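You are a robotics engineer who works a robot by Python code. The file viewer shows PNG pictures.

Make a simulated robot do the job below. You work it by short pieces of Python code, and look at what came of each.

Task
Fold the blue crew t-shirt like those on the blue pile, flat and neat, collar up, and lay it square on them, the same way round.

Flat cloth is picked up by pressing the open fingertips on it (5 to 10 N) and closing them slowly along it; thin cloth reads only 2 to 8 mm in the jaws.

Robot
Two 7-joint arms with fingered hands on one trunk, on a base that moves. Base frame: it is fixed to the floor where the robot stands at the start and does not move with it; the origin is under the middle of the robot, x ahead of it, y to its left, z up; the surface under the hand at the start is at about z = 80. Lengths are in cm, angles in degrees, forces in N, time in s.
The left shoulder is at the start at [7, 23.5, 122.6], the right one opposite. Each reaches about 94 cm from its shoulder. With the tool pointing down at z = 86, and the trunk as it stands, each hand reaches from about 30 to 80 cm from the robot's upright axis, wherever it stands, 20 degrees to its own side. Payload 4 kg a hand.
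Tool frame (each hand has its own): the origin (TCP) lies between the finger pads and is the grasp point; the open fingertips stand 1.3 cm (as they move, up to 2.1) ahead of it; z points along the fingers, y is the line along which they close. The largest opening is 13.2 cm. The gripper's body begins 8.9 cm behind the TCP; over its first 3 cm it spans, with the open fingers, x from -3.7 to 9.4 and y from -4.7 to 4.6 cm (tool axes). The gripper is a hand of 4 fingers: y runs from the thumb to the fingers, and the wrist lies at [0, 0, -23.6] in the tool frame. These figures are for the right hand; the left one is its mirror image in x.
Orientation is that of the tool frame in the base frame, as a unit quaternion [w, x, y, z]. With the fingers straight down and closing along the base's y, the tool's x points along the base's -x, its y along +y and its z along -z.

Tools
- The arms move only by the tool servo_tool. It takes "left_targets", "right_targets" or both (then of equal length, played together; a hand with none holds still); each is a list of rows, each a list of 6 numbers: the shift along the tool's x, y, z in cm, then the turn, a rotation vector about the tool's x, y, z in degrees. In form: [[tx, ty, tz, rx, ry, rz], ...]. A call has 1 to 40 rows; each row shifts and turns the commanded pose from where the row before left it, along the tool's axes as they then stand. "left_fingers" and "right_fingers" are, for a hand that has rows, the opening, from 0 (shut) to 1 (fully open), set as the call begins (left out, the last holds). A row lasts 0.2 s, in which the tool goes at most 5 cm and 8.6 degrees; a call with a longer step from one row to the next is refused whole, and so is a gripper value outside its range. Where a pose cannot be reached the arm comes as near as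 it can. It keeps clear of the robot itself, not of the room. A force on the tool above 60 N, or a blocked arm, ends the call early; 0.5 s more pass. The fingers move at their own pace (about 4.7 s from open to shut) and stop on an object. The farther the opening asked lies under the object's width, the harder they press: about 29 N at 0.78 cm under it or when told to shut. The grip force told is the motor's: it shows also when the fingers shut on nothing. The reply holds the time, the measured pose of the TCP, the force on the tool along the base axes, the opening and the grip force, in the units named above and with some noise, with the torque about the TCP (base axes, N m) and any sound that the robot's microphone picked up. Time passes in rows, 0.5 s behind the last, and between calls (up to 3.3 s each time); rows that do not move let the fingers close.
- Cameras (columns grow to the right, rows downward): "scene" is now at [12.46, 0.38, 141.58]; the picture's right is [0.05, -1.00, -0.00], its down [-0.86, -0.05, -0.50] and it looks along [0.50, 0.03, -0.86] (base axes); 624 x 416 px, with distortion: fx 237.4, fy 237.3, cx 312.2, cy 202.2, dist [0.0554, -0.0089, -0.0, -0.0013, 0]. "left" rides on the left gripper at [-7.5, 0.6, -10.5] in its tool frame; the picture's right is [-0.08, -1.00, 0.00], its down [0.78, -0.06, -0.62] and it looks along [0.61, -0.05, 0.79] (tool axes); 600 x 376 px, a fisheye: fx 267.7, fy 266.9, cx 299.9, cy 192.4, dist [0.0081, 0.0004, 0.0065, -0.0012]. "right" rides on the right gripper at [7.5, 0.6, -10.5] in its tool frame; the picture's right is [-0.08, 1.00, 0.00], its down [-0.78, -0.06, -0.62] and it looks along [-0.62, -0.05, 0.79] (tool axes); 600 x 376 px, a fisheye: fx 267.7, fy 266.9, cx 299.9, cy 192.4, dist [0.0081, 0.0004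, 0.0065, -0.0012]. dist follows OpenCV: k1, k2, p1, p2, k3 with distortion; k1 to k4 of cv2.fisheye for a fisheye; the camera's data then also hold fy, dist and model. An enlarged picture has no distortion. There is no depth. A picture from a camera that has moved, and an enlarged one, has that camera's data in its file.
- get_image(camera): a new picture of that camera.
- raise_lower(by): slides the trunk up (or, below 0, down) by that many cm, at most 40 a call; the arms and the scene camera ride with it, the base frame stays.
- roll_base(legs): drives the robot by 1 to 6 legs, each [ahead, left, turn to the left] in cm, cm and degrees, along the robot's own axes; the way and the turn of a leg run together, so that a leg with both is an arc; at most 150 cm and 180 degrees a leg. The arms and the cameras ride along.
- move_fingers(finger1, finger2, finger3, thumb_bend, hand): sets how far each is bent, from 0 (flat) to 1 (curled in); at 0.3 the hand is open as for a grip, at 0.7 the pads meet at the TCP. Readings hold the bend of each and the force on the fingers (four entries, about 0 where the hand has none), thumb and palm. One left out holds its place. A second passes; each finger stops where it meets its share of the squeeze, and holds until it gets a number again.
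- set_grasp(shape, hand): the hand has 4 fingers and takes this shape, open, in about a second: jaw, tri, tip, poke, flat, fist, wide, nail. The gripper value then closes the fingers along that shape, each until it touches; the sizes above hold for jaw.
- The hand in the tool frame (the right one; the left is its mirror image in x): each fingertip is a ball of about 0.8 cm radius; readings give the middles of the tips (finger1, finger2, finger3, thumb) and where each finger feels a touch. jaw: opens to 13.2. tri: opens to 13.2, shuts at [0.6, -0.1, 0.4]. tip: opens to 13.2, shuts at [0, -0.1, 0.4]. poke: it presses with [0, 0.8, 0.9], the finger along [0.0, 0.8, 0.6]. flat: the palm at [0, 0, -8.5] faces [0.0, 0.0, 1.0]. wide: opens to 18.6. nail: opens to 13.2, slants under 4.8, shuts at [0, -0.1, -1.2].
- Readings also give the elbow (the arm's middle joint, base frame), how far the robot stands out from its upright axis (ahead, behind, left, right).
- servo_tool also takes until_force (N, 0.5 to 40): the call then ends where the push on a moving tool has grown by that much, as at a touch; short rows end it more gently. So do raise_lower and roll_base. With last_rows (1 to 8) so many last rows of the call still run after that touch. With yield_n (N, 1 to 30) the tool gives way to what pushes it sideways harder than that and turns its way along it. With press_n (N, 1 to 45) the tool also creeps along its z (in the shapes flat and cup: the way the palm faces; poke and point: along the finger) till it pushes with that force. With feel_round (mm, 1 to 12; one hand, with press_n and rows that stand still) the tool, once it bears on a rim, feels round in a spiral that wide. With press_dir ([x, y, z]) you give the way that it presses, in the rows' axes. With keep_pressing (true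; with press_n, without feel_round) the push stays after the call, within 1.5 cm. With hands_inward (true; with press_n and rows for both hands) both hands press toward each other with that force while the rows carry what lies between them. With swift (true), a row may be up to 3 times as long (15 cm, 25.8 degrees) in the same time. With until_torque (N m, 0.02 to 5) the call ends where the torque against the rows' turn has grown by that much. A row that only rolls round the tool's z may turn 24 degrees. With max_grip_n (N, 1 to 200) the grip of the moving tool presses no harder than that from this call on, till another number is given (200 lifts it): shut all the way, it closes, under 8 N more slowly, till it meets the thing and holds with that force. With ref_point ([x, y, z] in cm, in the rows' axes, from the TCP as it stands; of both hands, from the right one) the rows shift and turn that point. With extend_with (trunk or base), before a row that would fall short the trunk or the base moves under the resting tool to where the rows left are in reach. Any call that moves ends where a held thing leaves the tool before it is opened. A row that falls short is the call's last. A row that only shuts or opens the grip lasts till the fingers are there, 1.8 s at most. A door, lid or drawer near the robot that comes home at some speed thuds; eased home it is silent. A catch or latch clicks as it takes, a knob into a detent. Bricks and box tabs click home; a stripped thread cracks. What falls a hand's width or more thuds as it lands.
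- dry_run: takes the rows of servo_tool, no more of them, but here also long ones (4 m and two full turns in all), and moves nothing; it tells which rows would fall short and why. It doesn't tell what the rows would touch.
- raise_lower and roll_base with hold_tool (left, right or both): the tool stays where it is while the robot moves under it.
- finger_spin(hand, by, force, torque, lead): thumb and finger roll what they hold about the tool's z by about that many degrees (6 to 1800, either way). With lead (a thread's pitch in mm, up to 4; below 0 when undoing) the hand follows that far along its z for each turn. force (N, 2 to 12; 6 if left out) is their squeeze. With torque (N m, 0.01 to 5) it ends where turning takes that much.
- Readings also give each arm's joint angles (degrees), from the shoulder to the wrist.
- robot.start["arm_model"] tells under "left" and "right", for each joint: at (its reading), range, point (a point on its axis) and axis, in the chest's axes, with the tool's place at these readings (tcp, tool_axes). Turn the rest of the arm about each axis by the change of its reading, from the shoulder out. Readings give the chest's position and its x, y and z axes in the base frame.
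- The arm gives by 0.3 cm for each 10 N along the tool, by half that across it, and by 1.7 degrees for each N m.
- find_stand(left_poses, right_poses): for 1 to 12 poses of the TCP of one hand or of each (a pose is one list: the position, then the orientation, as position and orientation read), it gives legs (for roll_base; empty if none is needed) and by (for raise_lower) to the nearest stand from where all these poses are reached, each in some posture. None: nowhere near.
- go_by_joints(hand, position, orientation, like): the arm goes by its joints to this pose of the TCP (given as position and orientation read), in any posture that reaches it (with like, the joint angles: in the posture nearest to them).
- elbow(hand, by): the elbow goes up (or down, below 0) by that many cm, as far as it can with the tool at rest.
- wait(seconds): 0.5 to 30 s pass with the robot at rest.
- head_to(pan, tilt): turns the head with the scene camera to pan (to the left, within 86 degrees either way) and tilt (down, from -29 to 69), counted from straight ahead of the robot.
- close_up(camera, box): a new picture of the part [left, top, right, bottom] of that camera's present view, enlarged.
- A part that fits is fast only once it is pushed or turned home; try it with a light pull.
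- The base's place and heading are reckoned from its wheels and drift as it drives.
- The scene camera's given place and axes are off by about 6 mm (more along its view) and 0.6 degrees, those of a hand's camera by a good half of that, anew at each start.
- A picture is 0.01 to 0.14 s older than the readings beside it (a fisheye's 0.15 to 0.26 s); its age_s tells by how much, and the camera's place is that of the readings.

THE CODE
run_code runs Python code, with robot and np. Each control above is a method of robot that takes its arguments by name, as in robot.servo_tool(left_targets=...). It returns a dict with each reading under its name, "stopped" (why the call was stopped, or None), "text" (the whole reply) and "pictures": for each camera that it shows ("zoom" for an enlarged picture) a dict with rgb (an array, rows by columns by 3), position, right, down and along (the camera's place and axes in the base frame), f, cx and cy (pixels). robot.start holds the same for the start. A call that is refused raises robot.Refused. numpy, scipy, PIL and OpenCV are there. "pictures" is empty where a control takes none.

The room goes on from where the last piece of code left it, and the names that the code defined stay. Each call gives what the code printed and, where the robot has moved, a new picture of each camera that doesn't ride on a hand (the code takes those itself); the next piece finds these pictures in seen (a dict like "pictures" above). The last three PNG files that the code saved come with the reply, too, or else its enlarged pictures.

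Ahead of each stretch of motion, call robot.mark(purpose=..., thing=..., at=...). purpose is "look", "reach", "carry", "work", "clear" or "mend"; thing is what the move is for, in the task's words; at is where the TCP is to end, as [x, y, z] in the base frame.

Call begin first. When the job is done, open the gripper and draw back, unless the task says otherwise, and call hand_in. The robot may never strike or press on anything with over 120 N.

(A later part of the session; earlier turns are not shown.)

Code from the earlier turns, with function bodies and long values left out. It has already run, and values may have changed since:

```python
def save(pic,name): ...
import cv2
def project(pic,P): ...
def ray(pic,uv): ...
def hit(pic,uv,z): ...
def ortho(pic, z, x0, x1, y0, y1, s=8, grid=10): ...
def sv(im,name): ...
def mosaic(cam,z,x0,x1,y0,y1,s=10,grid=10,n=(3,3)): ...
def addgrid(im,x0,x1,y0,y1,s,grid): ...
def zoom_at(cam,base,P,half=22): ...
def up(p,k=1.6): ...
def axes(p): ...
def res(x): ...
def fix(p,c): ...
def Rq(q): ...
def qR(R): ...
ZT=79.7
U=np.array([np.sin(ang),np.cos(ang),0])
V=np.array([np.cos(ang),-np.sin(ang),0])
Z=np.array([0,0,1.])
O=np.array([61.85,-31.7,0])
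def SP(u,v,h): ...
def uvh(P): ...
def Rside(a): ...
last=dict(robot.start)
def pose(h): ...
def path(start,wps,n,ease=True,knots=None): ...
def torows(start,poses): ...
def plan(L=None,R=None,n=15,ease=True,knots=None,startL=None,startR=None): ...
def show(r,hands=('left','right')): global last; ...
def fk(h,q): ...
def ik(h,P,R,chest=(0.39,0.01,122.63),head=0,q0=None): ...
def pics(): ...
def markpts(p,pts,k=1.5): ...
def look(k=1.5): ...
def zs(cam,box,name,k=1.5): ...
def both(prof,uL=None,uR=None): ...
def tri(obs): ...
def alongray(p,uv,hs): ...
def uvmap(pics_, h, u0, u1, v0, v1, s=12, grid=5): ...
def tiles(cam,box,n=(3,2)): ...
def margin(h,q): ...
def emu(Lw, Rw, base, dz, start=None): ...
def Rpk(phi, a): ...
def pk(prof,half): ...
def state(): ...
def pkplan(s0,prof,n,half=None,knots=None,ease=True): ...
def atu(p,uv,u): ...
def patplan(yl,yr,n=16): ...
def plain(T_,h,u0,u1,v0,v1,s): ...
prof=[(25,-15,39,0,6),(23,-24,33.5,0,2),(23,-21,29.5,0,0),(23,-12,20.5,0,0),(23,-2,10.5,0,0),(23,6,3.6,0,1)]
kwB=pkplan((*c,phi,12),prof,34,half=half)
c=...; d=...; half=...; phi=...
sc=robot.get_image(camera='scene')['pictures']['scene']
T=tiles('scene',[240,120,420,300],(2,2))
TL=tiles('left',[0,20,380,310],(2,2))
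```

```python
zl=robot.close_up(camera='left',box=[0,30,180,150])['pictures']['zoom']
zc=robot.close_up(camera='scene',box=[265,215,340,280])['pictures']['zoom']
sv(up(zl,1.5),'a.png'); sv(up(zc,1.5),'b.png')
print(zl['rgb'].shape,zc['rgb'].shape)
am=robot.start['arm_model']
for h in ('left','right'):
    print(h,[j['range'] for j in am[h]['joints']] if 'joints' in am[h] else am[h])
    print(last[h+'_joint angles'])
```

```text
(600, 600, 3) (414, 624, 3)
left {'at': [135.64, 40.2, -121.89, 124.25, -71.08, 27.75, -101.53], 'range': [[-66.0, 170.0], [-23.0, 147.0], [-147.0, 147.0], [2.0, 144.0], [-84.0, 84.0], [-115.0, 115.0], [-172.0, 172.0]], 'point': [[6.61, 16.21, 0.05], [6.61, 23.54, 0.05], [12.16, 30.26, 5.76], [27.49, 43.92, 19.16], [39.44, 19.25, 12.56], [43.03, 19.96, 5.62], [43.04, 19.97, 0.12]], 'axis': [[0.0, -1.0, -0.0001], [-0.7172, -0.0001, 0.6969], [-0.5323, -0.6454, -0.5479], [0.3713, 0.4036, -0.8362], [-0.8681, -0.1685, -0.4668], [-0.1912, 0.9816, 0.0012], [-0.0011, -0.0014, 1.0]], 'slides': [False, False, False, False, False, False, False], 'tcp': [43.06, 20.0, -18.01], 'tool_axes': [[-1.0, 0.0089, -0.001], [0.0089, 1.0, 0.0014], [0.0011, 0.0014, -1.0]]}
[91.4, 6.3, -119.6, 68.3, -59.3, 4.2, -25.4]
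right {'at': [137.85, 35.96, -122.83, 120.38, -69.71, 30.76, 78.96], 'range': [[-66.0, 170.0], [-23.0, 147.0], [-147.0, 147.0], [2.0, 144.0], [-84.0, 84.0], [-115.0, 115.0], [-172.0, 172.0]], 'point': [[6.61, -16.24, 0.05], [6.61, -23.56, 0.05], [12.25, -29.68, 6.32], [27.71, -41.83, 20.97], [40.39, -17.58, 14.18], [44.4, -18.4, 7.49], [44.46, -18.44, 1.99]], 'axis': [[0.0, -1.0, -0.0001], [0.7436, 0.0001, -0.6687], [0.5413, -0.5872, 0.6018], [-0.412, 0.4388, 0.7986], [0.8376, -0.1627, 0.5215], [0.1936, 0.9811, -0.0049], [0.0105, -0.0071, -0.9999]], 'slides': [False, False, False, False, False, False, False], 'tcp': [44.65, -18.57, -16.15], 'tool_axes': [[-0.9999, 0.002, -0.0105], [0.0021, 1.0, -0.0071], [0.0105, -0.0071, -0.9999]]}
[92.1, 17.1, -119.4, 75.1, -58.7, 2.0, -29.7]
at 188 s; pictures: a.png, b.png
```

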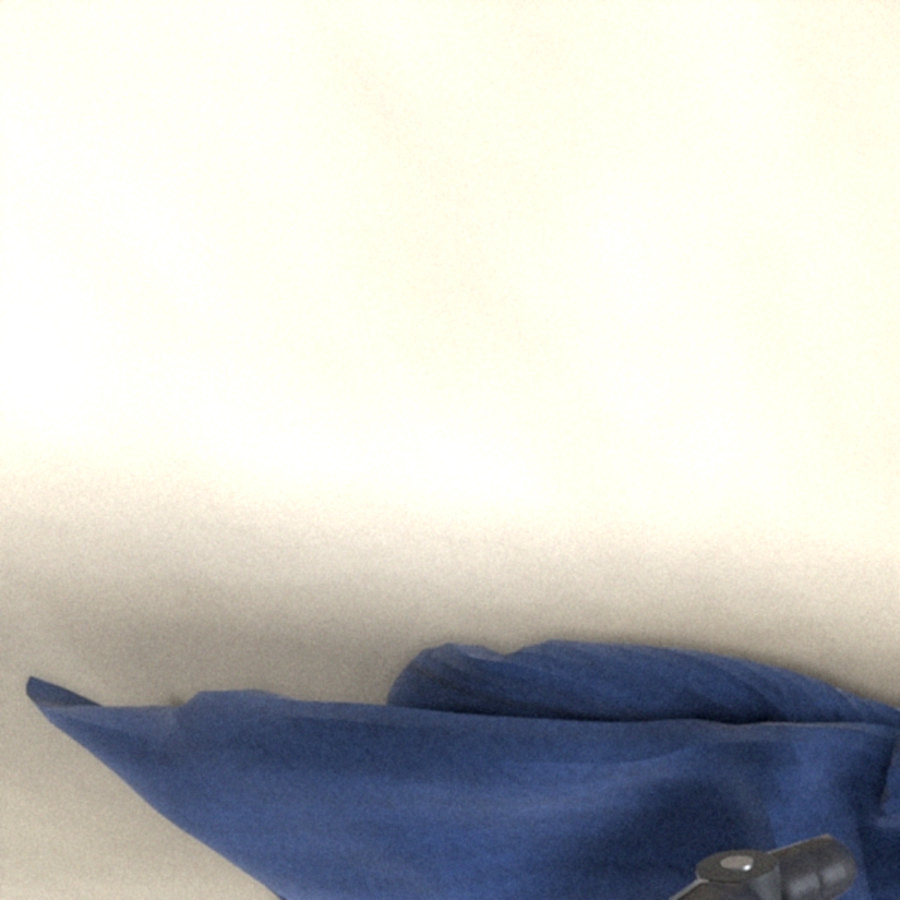

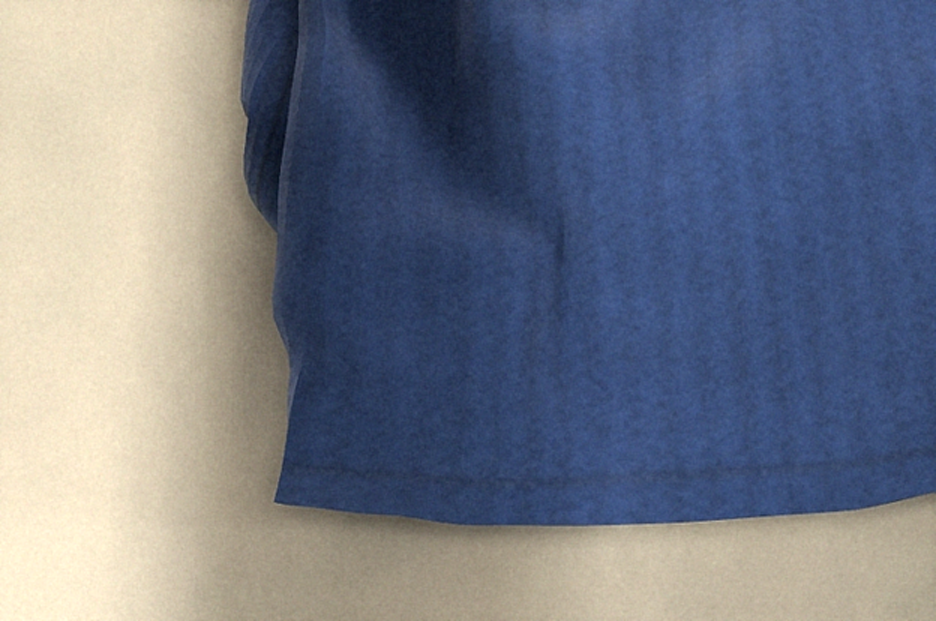

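```python
X,e=tri([(zl,np.array([27,683])/1.5),(zc,np.array([274,501])/1.5)]); print('hem corner',uvh(X).round(1),e)
X,e=tri([(zl,np.array([440,645])/1.5),(zc,np.array([247,188])/1.5)]); print('shoulder corner',uvh(X).round(1),e)
X,e=tri([(zl,np.array([200,692])/1.5),(zc,np.array([273,315])/1.5)]); print('edge bump',uvh(X).round(1),e)
for hh in (0.5,1.5): print(hh,uvh(hit(zl,np.array([[390,700]])/1.5,ZT+hh)[0]).round(1))
CH=np.array(last['chest position']); HD=-4.9
def chk(h,u,v,hh,phi,a,dz=0,q0=None): return ik(h,SP(u,v,hh),Rpk(phi,a),chest=CH+[0,0,dz],head=HD,q0=q0)
for dz in (0,-6):
  print('dz',dz)
  for a in [('right',33,-19,2.5,-90,-1),('right',12,-2,25,-45,0),('left',35,-8,2.5,90,-1),('left',57,5,50,0,20),('right',-3,5,50,0,20),('left',57,28,52,0,40),('right',-3,28,52,0,40),('left',57,-23,2.7,0,32),('right',-3,-23,2.7,0,32),('right',-3,-23,2.7,0,15),('right',-3,-10,12,0,30)]:
    print(a,chk(*a,dz=dz))
```

```text
hem corner [ 35.8 -21.3   2.6] [0.1, 0.1]
shoulder corner [ 37.6 -10.1   2.4] [0.14, 0.14]
edge bump [ 36.1 -15.5   4.2] [0.09, 0.09]
0.5 [ 35.5 -14.    0.5]
1.5 [ 35.7 -13.2   1.5]
dz 0
('right', 33, -19, 2.5, -90, -1) (array([  74.,   -1., -113.,   89.,  -66.,  -16.,   90.]), 0.0)
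('right', 12, -2, 25, -45, 0) (array([ 111.,   25., -122.,   97.,  -65.,   17.,   25.]), 0.0)
('left', 35, -8, 2.5, 90, -1) (array([  76.,   19., -111.,   85.,  -63.,  -11.,   66.]), 0.0)
('left', 57, 5, 50, 0, 20) (array([ 141.,   40., -127.,   93.,  -73.,   22.,  -42.]), 0.0)
('right', -3, 5, 50, 0, 20) (array([ 141.,   40., -127.,   94.,  -73.,   22.,  -41.]), 0.0)
('left', 57, 28, 52, 0, 40) (array([ 114.,   22., -108.,   40.,  -63.,    8.,  -68.]), 0.0)
('right', -3, 28, 52, 0, 40) (array([ 115.,   23., -108.,   42.,  -64.,    7.,  -67.]), 0.0)
('left', 57, -23, 2.7, 0, 32) (array([  16.,   75.,  -86.,  127.,   19.,  -50., -106.]), 0.0)
('right', -3, -23, 2.7, 0, 32) (array([  16.,   74.,  -87.,  128.,   22.,  -51., -108.]), 0.0)
('right', -3, -23, 2.7, 0, 15) (array([ 36.,  71., -83., 126., -43., -47., -58.]), 0.0)
('right', -3, -10, 12, 0, 30) (array([ 51.,  71., -82., 126., -45., -47., -57.]), 0.0)
dz -6
('right', 33, -19, 2.5, -90, -1) (array([  85.,   -2., -115.,   98.,  -65.,   -8.,   99.]), 0.0)
('right', 12, -2, 25, -45, 0) (array([ 120.,   24., -124.,   98.,  -66.,   24.,   26.]), 0.0)
('left', 35, -8, 2.5, 90, -1) (array([  86.,   20., -115.,   94.,  -63.,   -5.,   73.]), 0.0)
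('left', 57, 5, 50, 0, 20) (array([ 147.,   35., -131.,   86.,  -74.,   31.,  -46.]), 0.0)
('right', -3, 5, 50, 0, 20) (array([ 147.,   35., -131.,   87.,  -75.,   31.,  -45.]), 0.0)
('left', 57, 28, 52, 0, 40) (array([ 120.,   14., -125.,   29.,  -61.,   27.,  -65.]), 0.0)
('right', -3, 28, 52, 0, 40) (array([ 121.,   15., -122.,   31.,  -63.,   23.,  -66.]), 0.0)
('left', 57, -23, 2.7, 0, 32) (array([  19.,   83.,  -84.,  137.,   11.,  -54., -100.]), 0.0)
('right', -3, -23, 2.7, 0, 32) (array([  18.,   82.,  -84.,  138.,   14.,  -55., -102.]), 0.0)
('right', -3, -23, 2.7, 0, 15) (array([ 51.,  74., -89., 134., -57., -44., -44.]), 0.0)
('right', -3, -10, 12, 0, 30) (array([ 70.,  73., -91., 132., -58., -42., -42.]), 0.0)
at 188 s; pictures: none, as the robot has not moved
```

```python
kw=plan(L=[(SP(43,1,15),Rpk(45,4)),(SP(50,-6,15.5),Rpk(85,0)),(SP(51,-7,15),Rpk(90,-1))],
        R=[(SP(24,-8,13.5),Rpk(-45,4)),(SP(32.6,-18,10.5),Rpk(-85,0)),(SP(33.3,-18.8,7),Rpk(-90,-1))],n=19)
d=robot.dry_run(**kw); print(d['text'][:400])
if 'short' not in d['text'].split('\n')[0] or 'no row' in d['text'].lower(): pass
KW=kw
```

```text
every row is in reach
left fingertips at the last pose, as now bent (base frame): [[56.9, 16.2, 94.2], [59.2, 16.0, 94.2], [61.4, 15.8, 94.2], [59.8, 23.6, 94.2]]
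right fingertips at the last pose, as now bent (base frame): [[44.2, 7.0, 86.3], [46.5, 6.8, 86.3], [48.8, 6.5, 86.3], [45.8, -0.9, 86.2]]
at 188 s; pictures: scene
```

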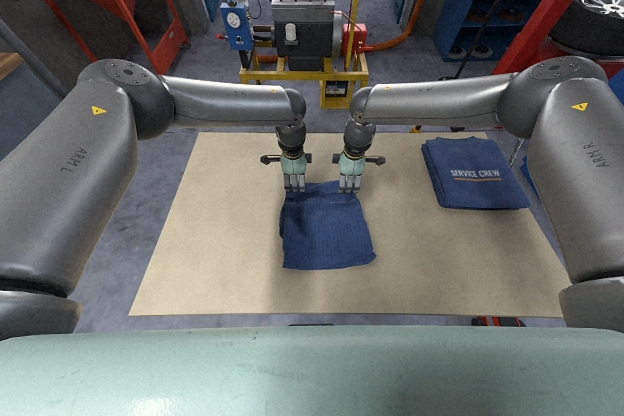

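```python
robot.mark(purpose='mend',thing='blue t-shirt: hem corner, to reopen and refold it',at=list(np.round(SP(33.3,-18.8,2.3),1)))
r=show(robot.servo_tool(**KW,left_fingers=0.5,right_fingers=0.5))
P=look()
```

```text
t 192.9 stopped None
left pos [59.52, 19.73, 94.7] uvh [51. -7. 15.] F [-0.5, -0.5, -0.5] w 6.51 grip 0.1 ff [0.1, 0.0, 0.0, 0.1, 0.1, 0.0] q [92.1, 45.0, -109.9, 103.7, -70.6, -2.3, 57.4]
right pos [46.16, 3.07, 86.77] uvh [ 33.2 -18.8   7.1] F [-0.2, -0.2, 0.0] w 6.51 grip 0.0 ff [0.1, 0.0, 0.0, 0.0, 0.0, 0.1] q [81.0, -0.7, -112.3, 95.6, -67.6, -11.4, 96.0]
at 193 s; pictures: scene, a.png
```

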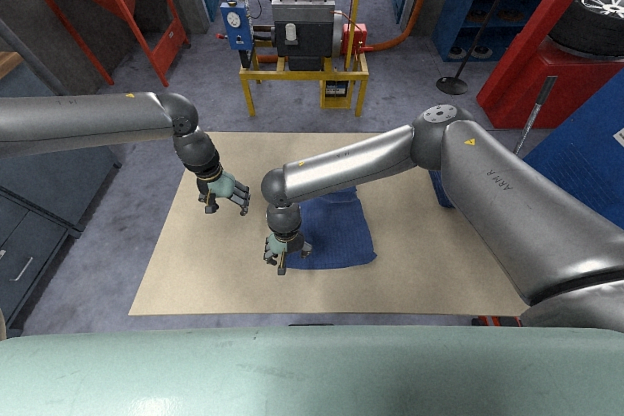

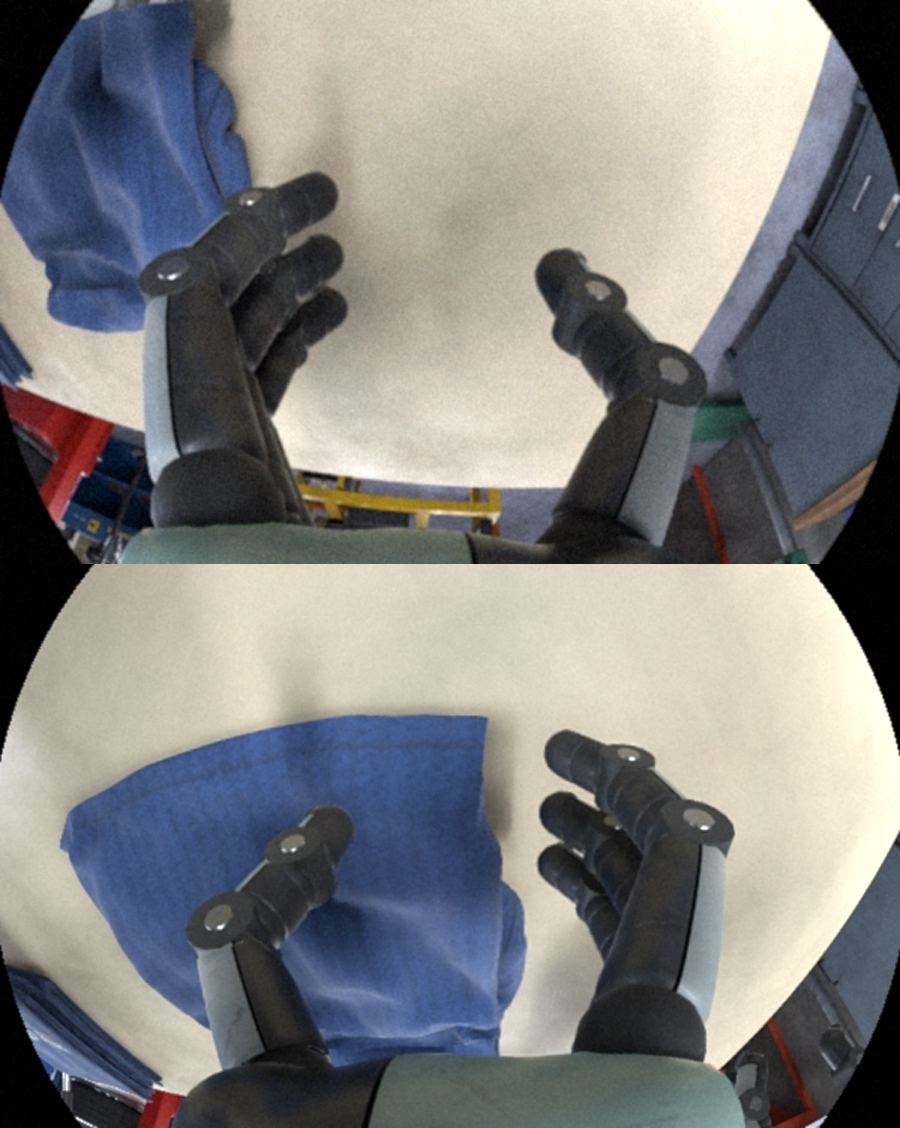

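```python
pr=P['right']
for hh in (1.5,2.6):
    print(hh,[uvh(hit(pr,np.array([p])/1.5,ZT+hh)[0]).round(1) for p in [(487,717-564),(483,800-564),(500,850-564),(330,716-564)]])
TR=tiles('right',[100,60,420,330],(2,2))
sv(uvmap(TR,2.3,20,45,-28,-3,30),'b.png')
```

```text
1.5 [array([ 35. , -20.9,   1.5]), array([ 34.7, -16.9,   1.5]), array([ 35.5, -13.9,   1.5]), array([ 28.5, -21.6,   1.5])]
2.6 [array([ 34.9, -21.3,   2.6]), array([ 34.6, -17.6,   2.6]), array([ 35.4, -14.8,   2.6]), array([ 28.9, -22. ,   2.6])]
at 193 s; pictures: b.png
```

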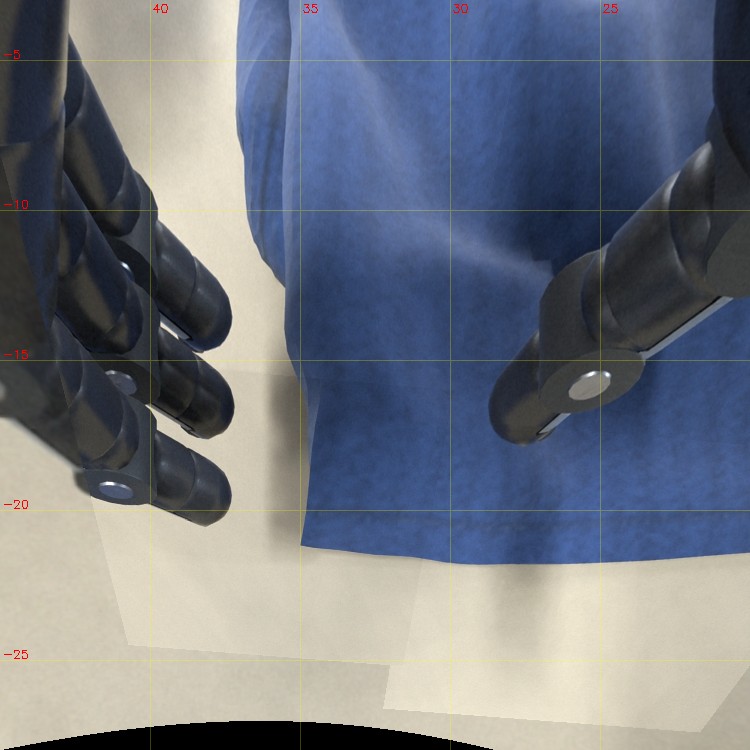

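```python
r=show(robot.servo_tool(**plan(R=[(SP(32.6,-19.0,2.3),Rpk(-90,-1))],n=5)),('right',))
r=show(robot.servo_tool(right_targets=[[0]*6]*5,press_n=8),('right',))
r=show(robot.servo_tool(right_targets=[[0]*6]*14,right_fingers=0,press_n=8),('right',))
P=look()
```

```text
t 194.4 stopped None
right pos [45.93, 2.5, 81.94] uvh [ 32.6 -19.    2.2] F [0.3, 0.1, 0.2] w 6.51 grip 0.1 ff [0.0, 0.0, 0.1, 0.0, 0.0, 0.1] q [76.1, -1.0, -115.7, 90.6, -63.6, -14.4, 91.9]
t 195.8 stopped None
right pos [45.99, 2.49, 81.52] uvh [ 32.6 -18.9   1.8] F [0.1, 0.6, 7.3] w 6.51 grip 0.2 ff [0.0, 0.0, 0.0, 0.1, 0.0, 0.0] q [75.6, -1.6, -116.0, 89.4, -63.7, -14.4, 91.6]
t 202.0 stopped None
right pos [45.98, 2.45, 81.45] uvh [ 32.6 -18.9   1.8] F [-0.2, -1.8, 8.1] w 0.51 grip 29.3 ff [0.0, 0.0, 0.0, 0.0, 0.0, 0.0] q [75.5, -1.4, -116.0, 89.5, -63.5, -14.5, 91.4]
at 202 s; pictures: scene, a.png
```

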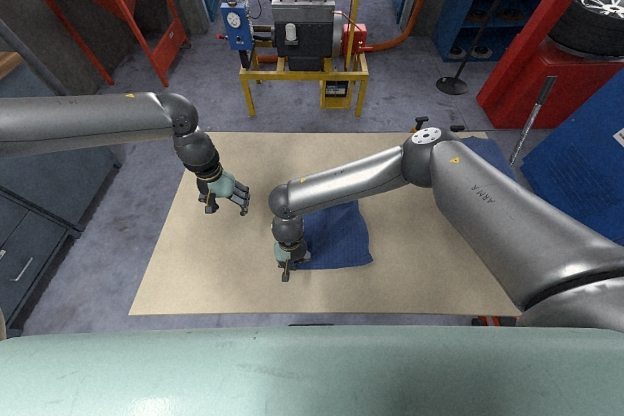

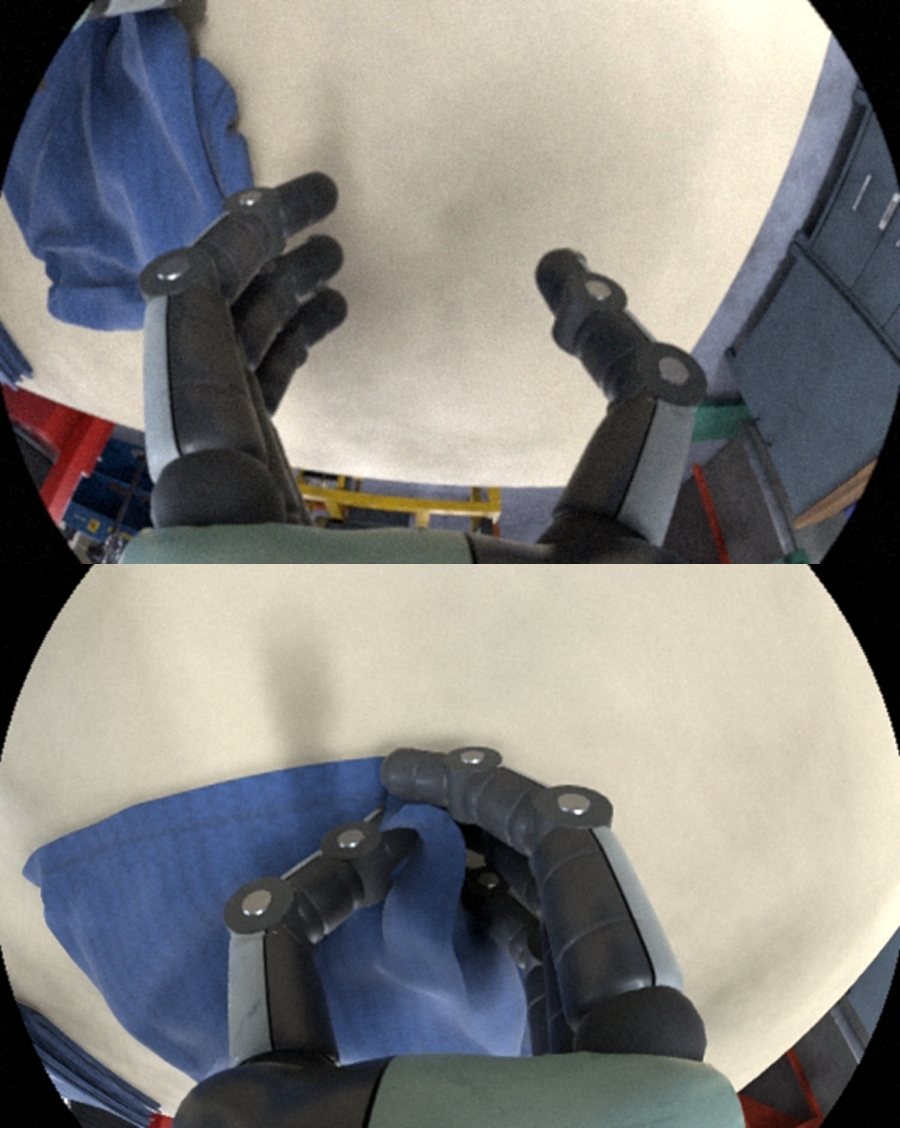

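```python
robot.mark(purpose='mend',thing='blue t-shirt: peel the hem half back',at=list(np.round(SP(14,-2,25),1)))
kw=plan(R=[(SP(31.5,-17.5,10),Rpk(-85,0)),(SP(23,-10,21),Rpk(-60,0)),(SP(14,-2,25),Rpk(-35,0))],n=16)
d=robot.dry_run(**kw); print(d['text'].split('\n')[0])
assert d['text'].startswith('every row')
r=show(robot.servo_tool(**kw),('right',))
P=look()
T=tiles('scene',[240,120,420,300],(2,2))
sv(uvmap(T,2,-10,50,-34,20,14),'b.png')
```

```text
every row is in reach
t 205.7 stopped None
right pos [61.05, -17.74, 104.37] uvh [13.8 -2.1 24.7] F [0.0, 0.1, -0.3] w 0.22 grip 29.1 ff [0.0, 0.0, 0.1, 0.0, 0.0, 0.1] q [109.2, 24.5, -117.6, 96.6, -68.3, 14.8, 15.9]
at 206 s; pictures: scene, a.png, b.png
```

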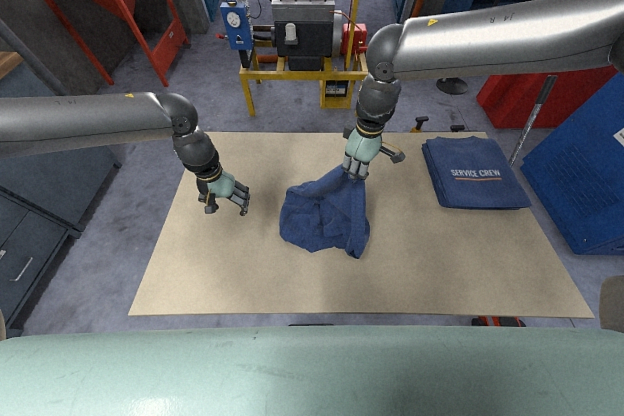

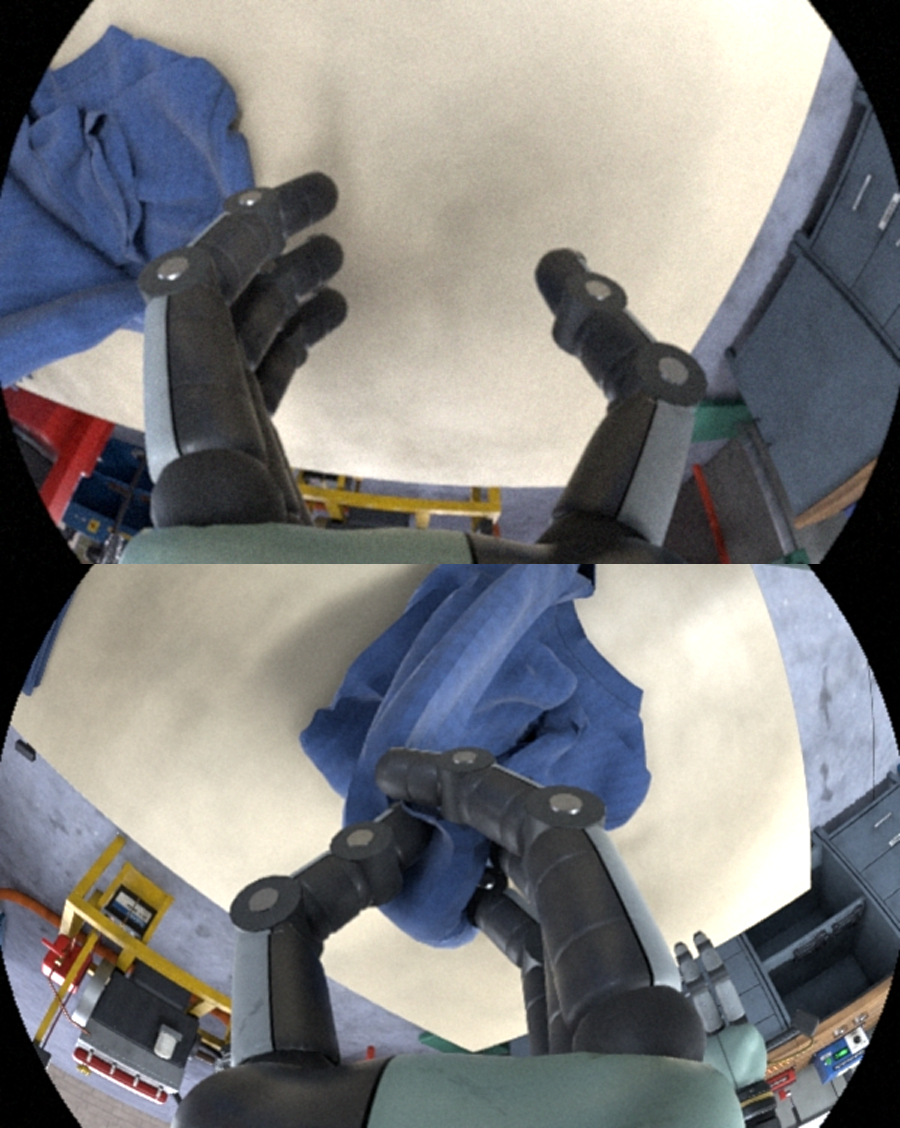

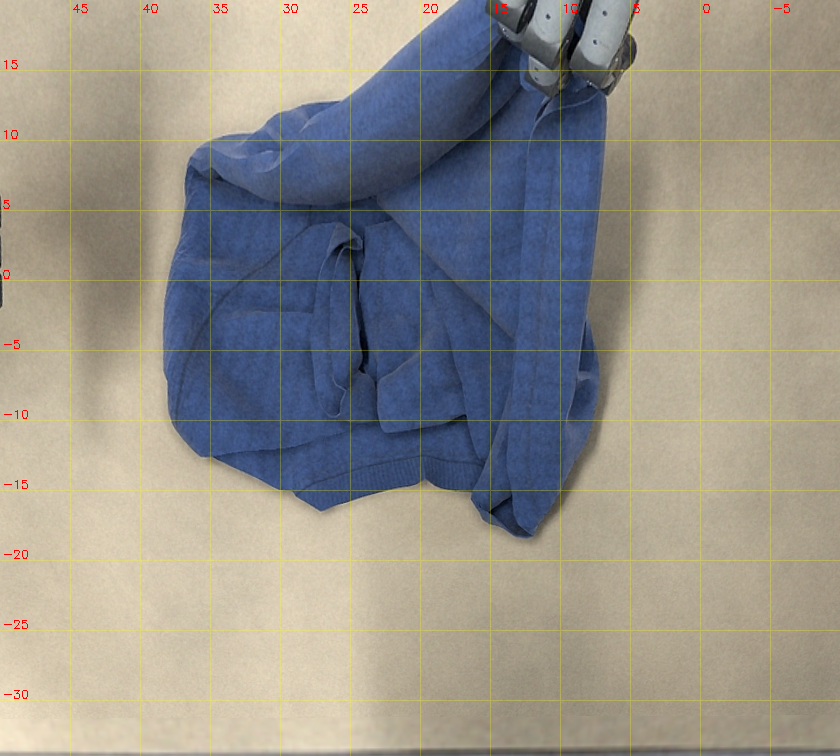

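```python
zc=zs('scene',[272,175,352,265],'a.png',1.8)
TL=tiles('left',[0,0,200,250],(2,2))
sv(uvmap(TL,2.0,15,45,-20,12,25),'b.png')
zl=zs('left',[20,0,200,180],'c.png',1.5)
```

```text
at 206 s; pictures: a.png, b.png, c.png
```

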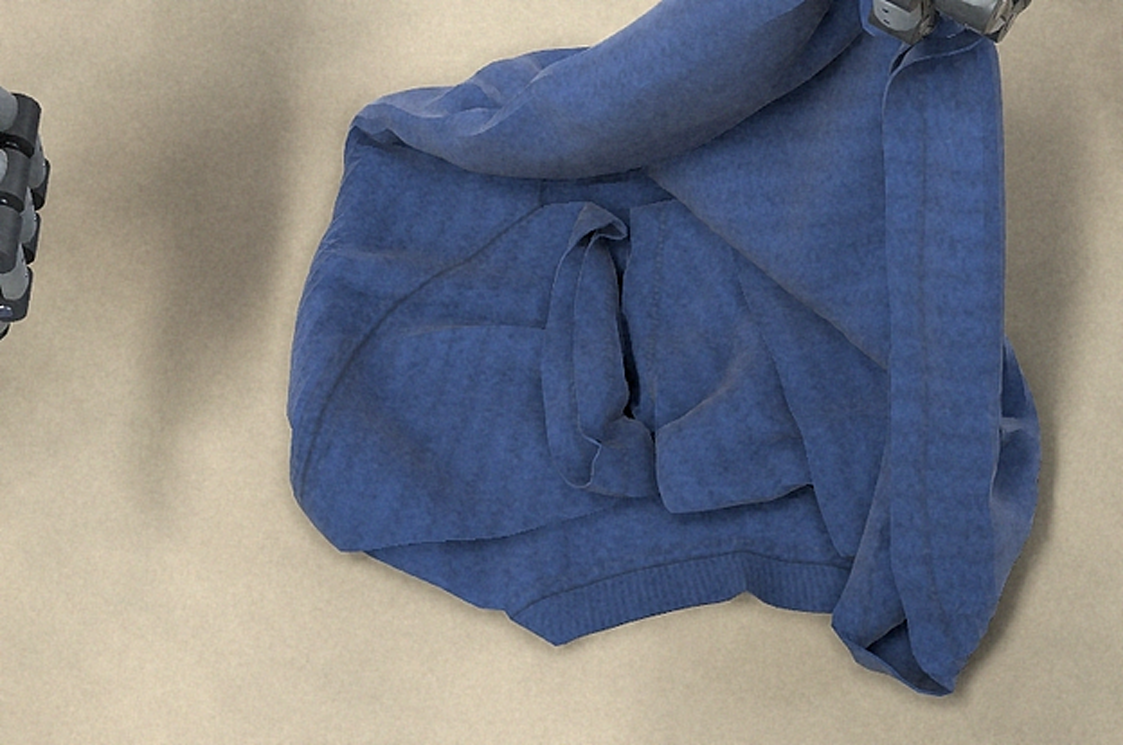

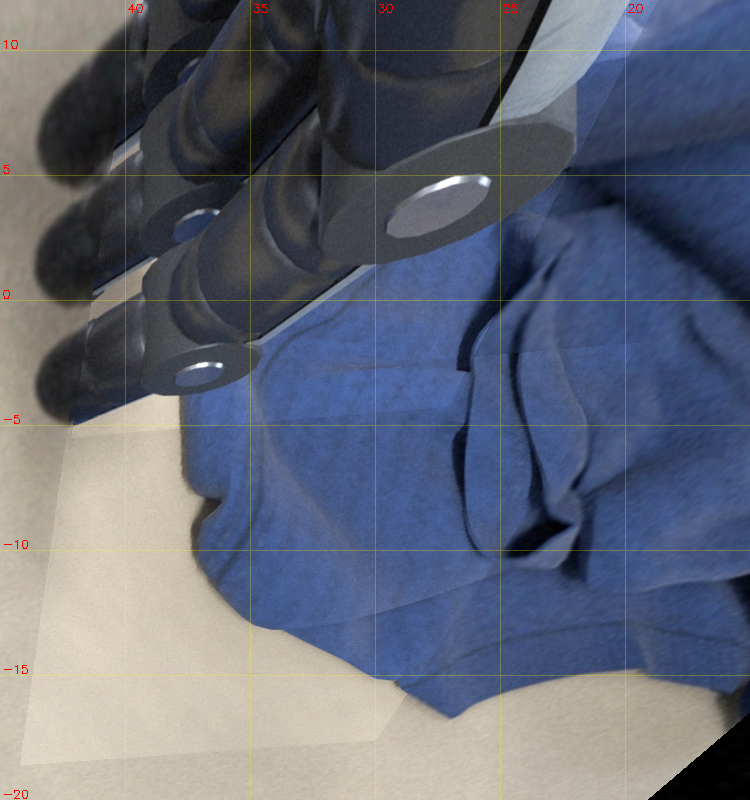

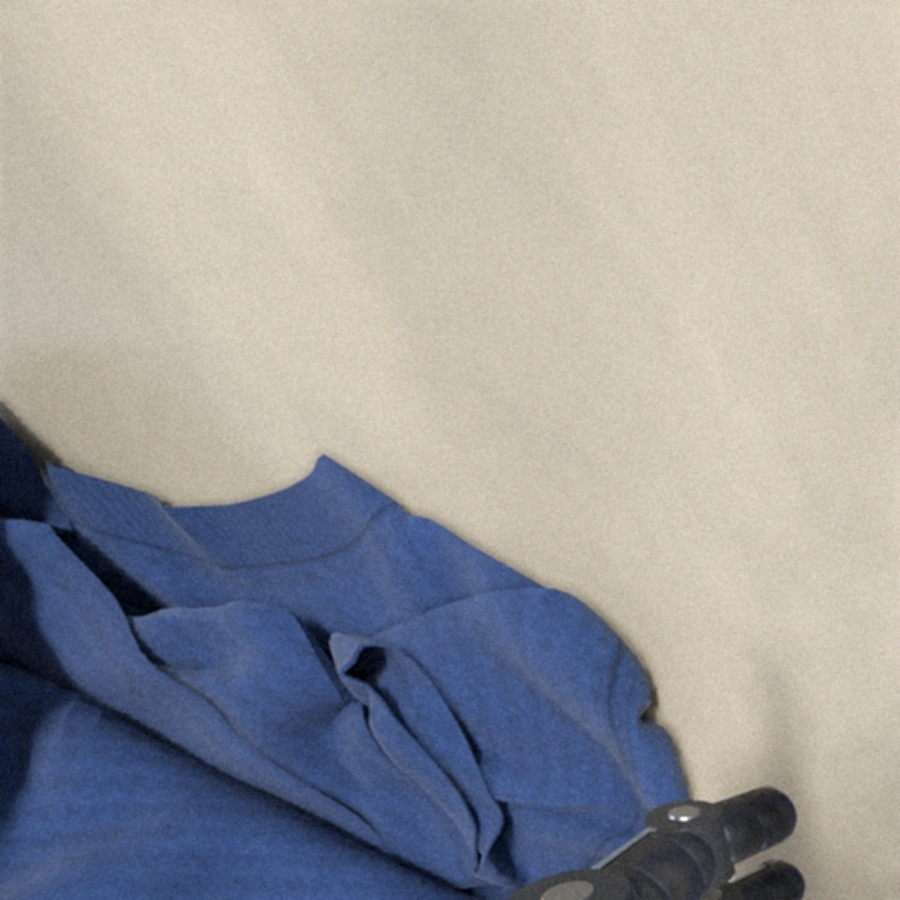

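```python
robot.mark(purpose='mend',thing='blue t-shirt: shoulder corner',at=list(np.round(SP(34.7,-8.3,2.3),1)))
kw=plan(L=[(SP(39,-8.1,12),Rpk(90,-1)),(SP(34.9,-8.3,7),Rpk(90,-1)),(SP(34.7,-8.3,2.3),Rpk(90,-1))],n=12)
d=robot.dry_run(**kw); assert d['text'].startswith('every row')
r=show(robot.servo_tool(**kw),('left',))
r=show(robot.servo_tool(left_targets=[[0]*6]*5,press_n=8),('left',))
r=show(robot.servo_tool(left_targets=[[0]*6]*14,left_fingers=0,press_n=8))
P=look()
```

```text
t 209.0 stopped None
left pos [56.69, 3.56, 82.04] uvh [34.6 -8.3  2.3] F [0.4, -0.3, 1.6] w 6.51 grip 0.1 ff [0.0, 0.0, 0.0, 0.0, 0.0, 0.1] q [77.2, 18.6, -112.2, 86.6, -61.7, -10.1, 67.7]
t 210.1 stopped None
left pos [56.71, 3.53, 81.92] uvh [34.6 -8.3  2.2] F [-0.8, 0.9, 6.8] w 6.51 grip 0.1 ff [0.0, 0.1, 0.0, 0.0, 0.0, 0.0] q [76.9, 18.8, -112.2, 86.4, -61.3, -10.1, 67.2]
t 217.1 stopped None
left pos [56.79, 3.52, 81.95] uvh [34.6 -8.2  2.2] F [-0.6, -0.7, 8.3] w 0.11 grip 29.0 ff [0.1, 0.0, 0.1, 0.0, 0.0, 0.1] q [76.9, 18.4, -112.1, 86.1, -61.9, -10.2, 67.5]
right pos [61.07, -17.78, 104.38] uvh [13.8 -2.  24.7] F [-0.2, 0.5, -0.4] w 0.22 grip 29.0 ff [0.0, 0.1, 0.0, 0.0, 0.1, 0.0] q [109.1, 24.4, -117.6, 96.4, -68.3, 14.8, 15.9]
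at 217 s; pictures: scene, a.png
```

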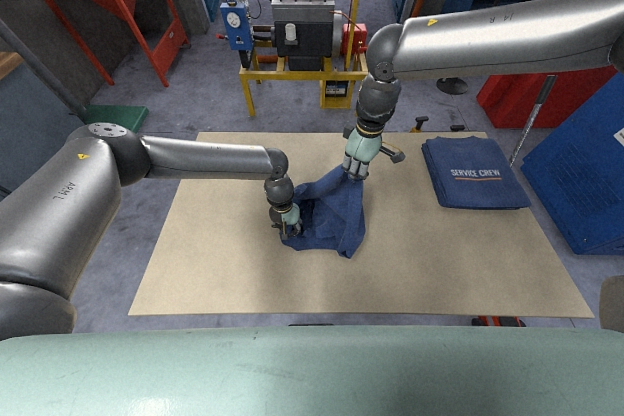

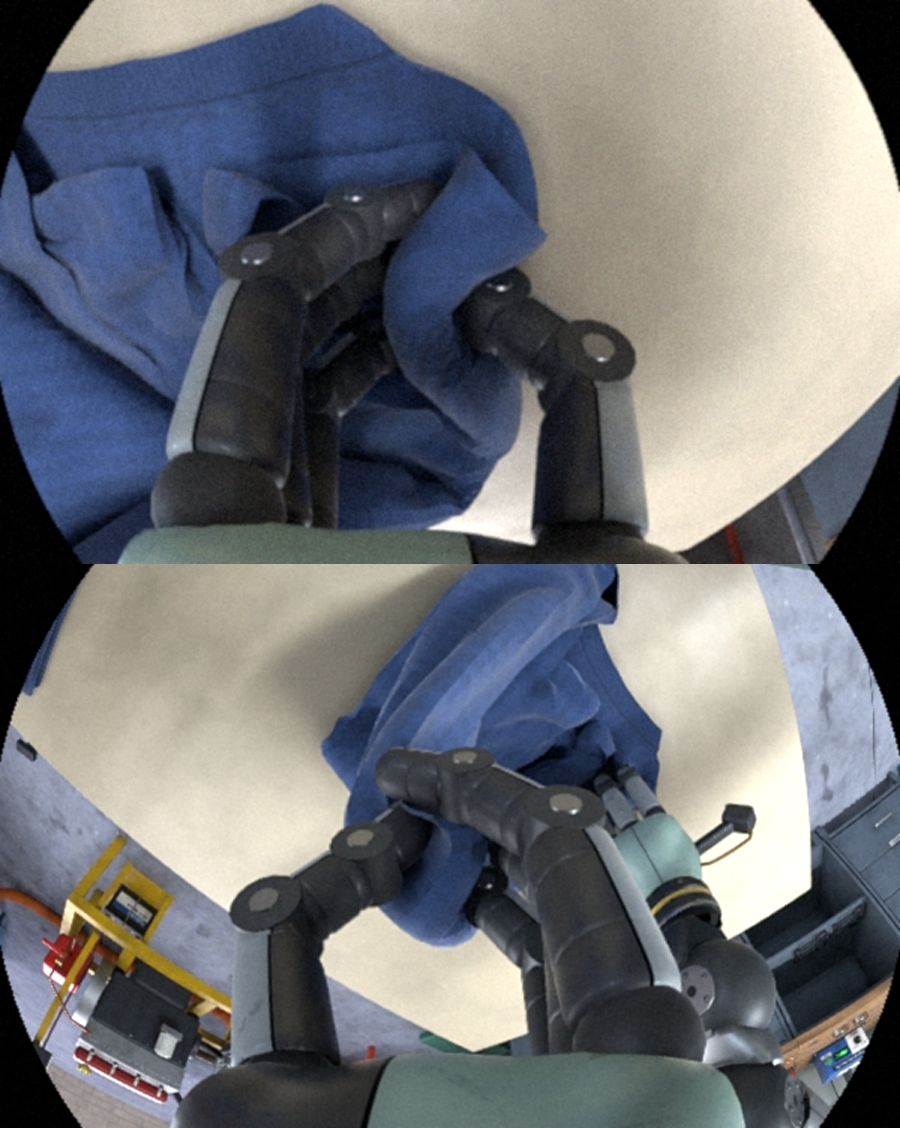

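```python
robot.mark(purpose='mend',thing='blue t-shirt: lift and spread it so it falls open',at=list(np.round(SP(54,12,58),1)))
kw=plan(L=[(SP(36.5,-7.5,14),Rpk(80,0)),(SP(45,-1,35),Rpk(38,12)),(SP(54,12,58),Rpk(0,30))],
        R=[(SP(12.5,-1.5,27.5),Rpk(-30,2)),(SP(6,2,40),Rpk(-15,13)),(SP(0,12,58),Rpk(0,30))],n=26)
d=robot.dry_run(**kw); print(d['text'].split('\n')[0]); assert d['text'].startswith('every row')
r=show(robot.servo_tool(**kw))
P=look()
```

```text
every row is in reach
t 223.2 stopped None
left pos [78.63, 20.81, 137.42] uvh [53.8 12.  57.7] F [-1.1, -0.2, -1.2] w 0.0 grip 28.9 ff [0.1, 0.0, 0.0, 0.0, 0.1, 0.1] q [142.6, 31.1, -127.0, 80.5, -68.2, 22.8, -43.1]
right pos [73.93, -32.67, 137.59] uvh [ 0.1 12.1 57.9] F [-0.3, 0.7, -0.7] w 0.16 grip 29.2 ff [0.0, 0.0, 0.1, 0.0, 0.0, 0.0] q [140.0, 32.1, -121.8, 78.9, -72.7, 20.5, -44.6]
at 223 s; pictures: scene, a.png
```

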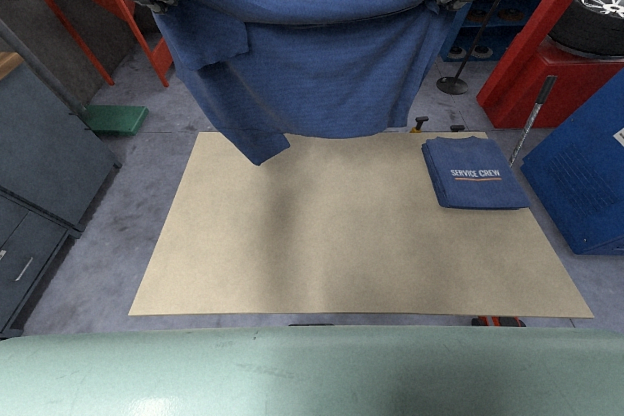

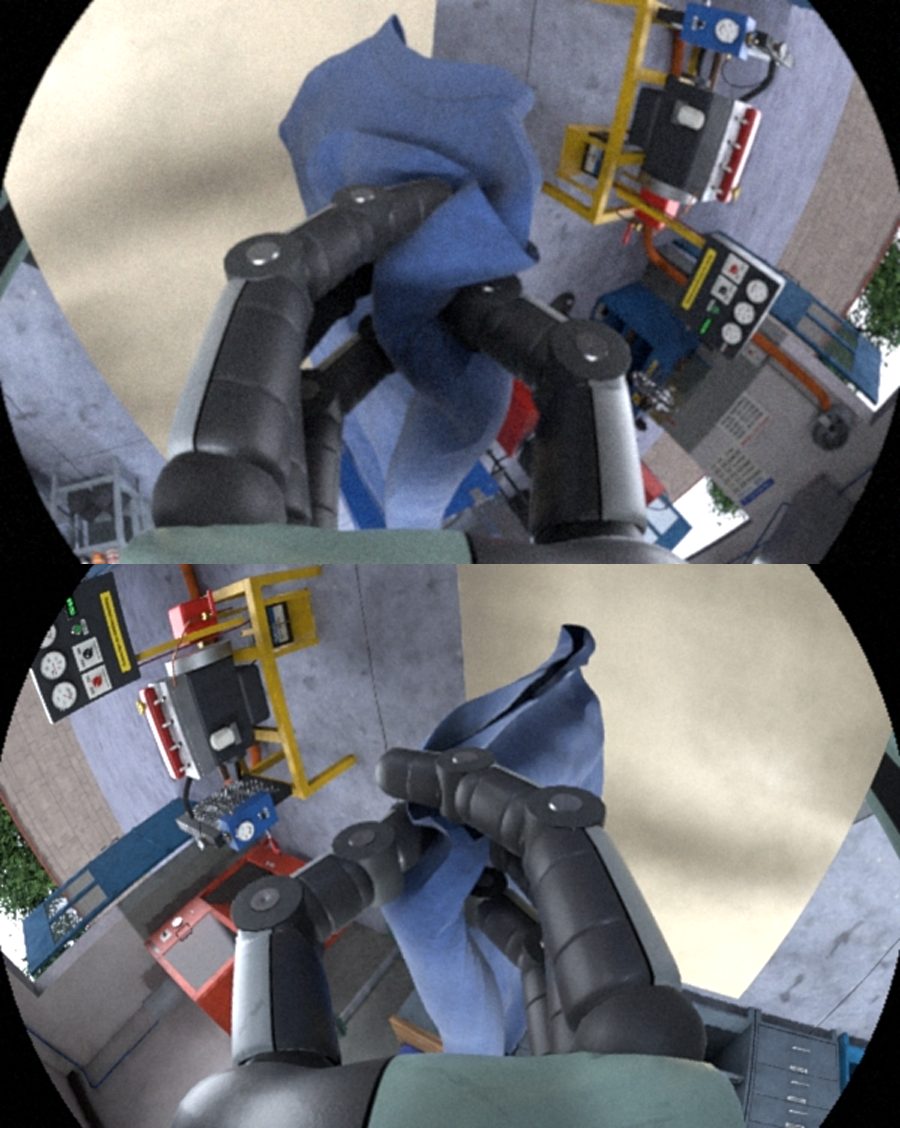

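```python
T=tiles('scene',[120,0,490,190],(3,2))
def vmap(pics_,v,u0,u1,h0,h1,s=12,grid=5):
    hs=np.arange(h1,h0,-1/s); us=np.arange(u1,u0,-1/s); Hh,Uu=np.meshgrid(hs,us,indexing='ij')
    Pp=O+Uu[...,None]*U+v*V+(ZT+Hh)[...,None]*Z
    im=np.zeros(Pp.shape[:2]+(3,),np.uint8)
    for zp in pics_:
        q,zq=project(zp,Pp); hh,w=zp['rgb'].shape[:2]
        m=(zq>0)&(q[...,0]>1)&(q[...,0]<w-2)&(q[...,1]>1)&(q[...,1]<hh-2)
        t=cv2.remap(np.clip(np.asarray(zp['rgb'])*1.25,0,255).astype(np.uint8),q[...,0].astype(np.float32),q[...,1].astype(np.float32),cv2.INTER_LINEAR); im[m]=t[m]
    return addgrid(im,h0,h1,u0,u1,s,grid)
sv(vmap(T,13,-10,70,-2,65,13),'b.png')
```

```text
at 225 s; pictures: b.png
```

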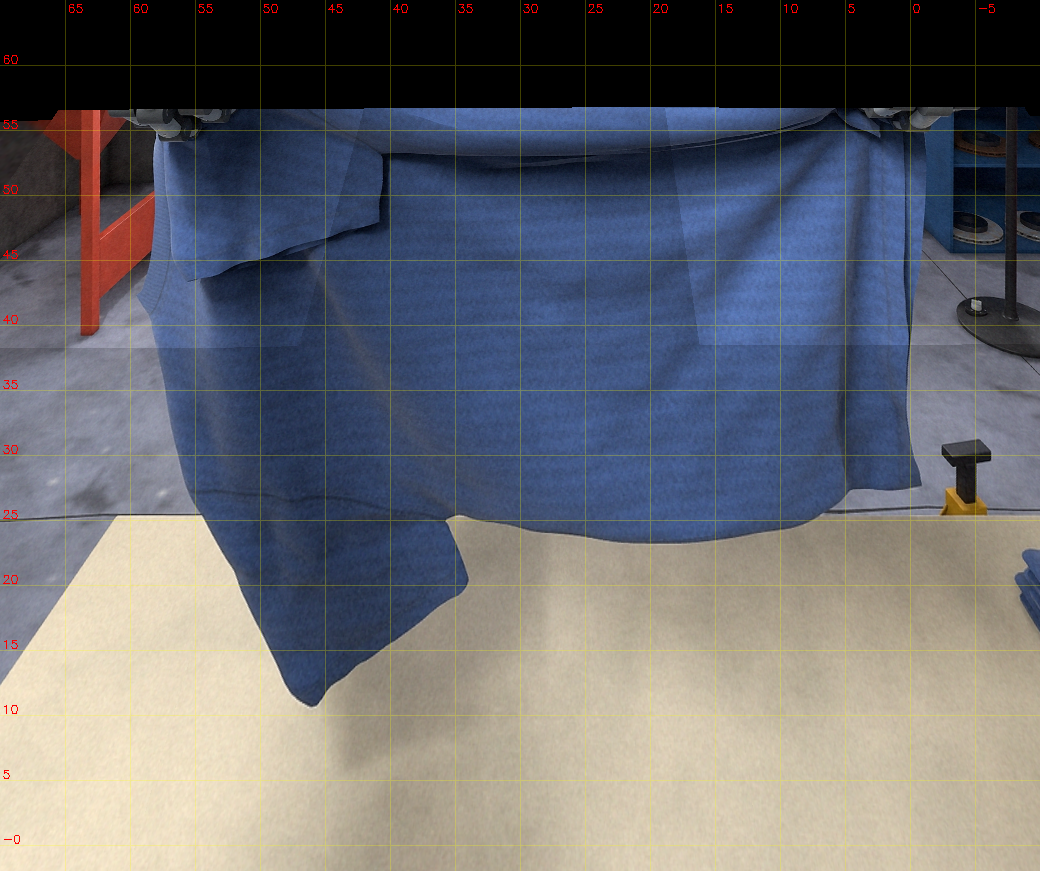

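```python
P=pics()
zr=zs('right',[270,10,450,190],'a.png',1.4)
zl=zs('left',[170,0,380,210],'b.png',1.4)
zc=zs('scene',[130,0,480,180],'c.png',1.9)
print(uvh(np.array(zc['position'])))
```

```text
[ 26.65485937 -44.18765746  75.03      ]
at 225 s; pictures: a.png, b.png, c.png
```

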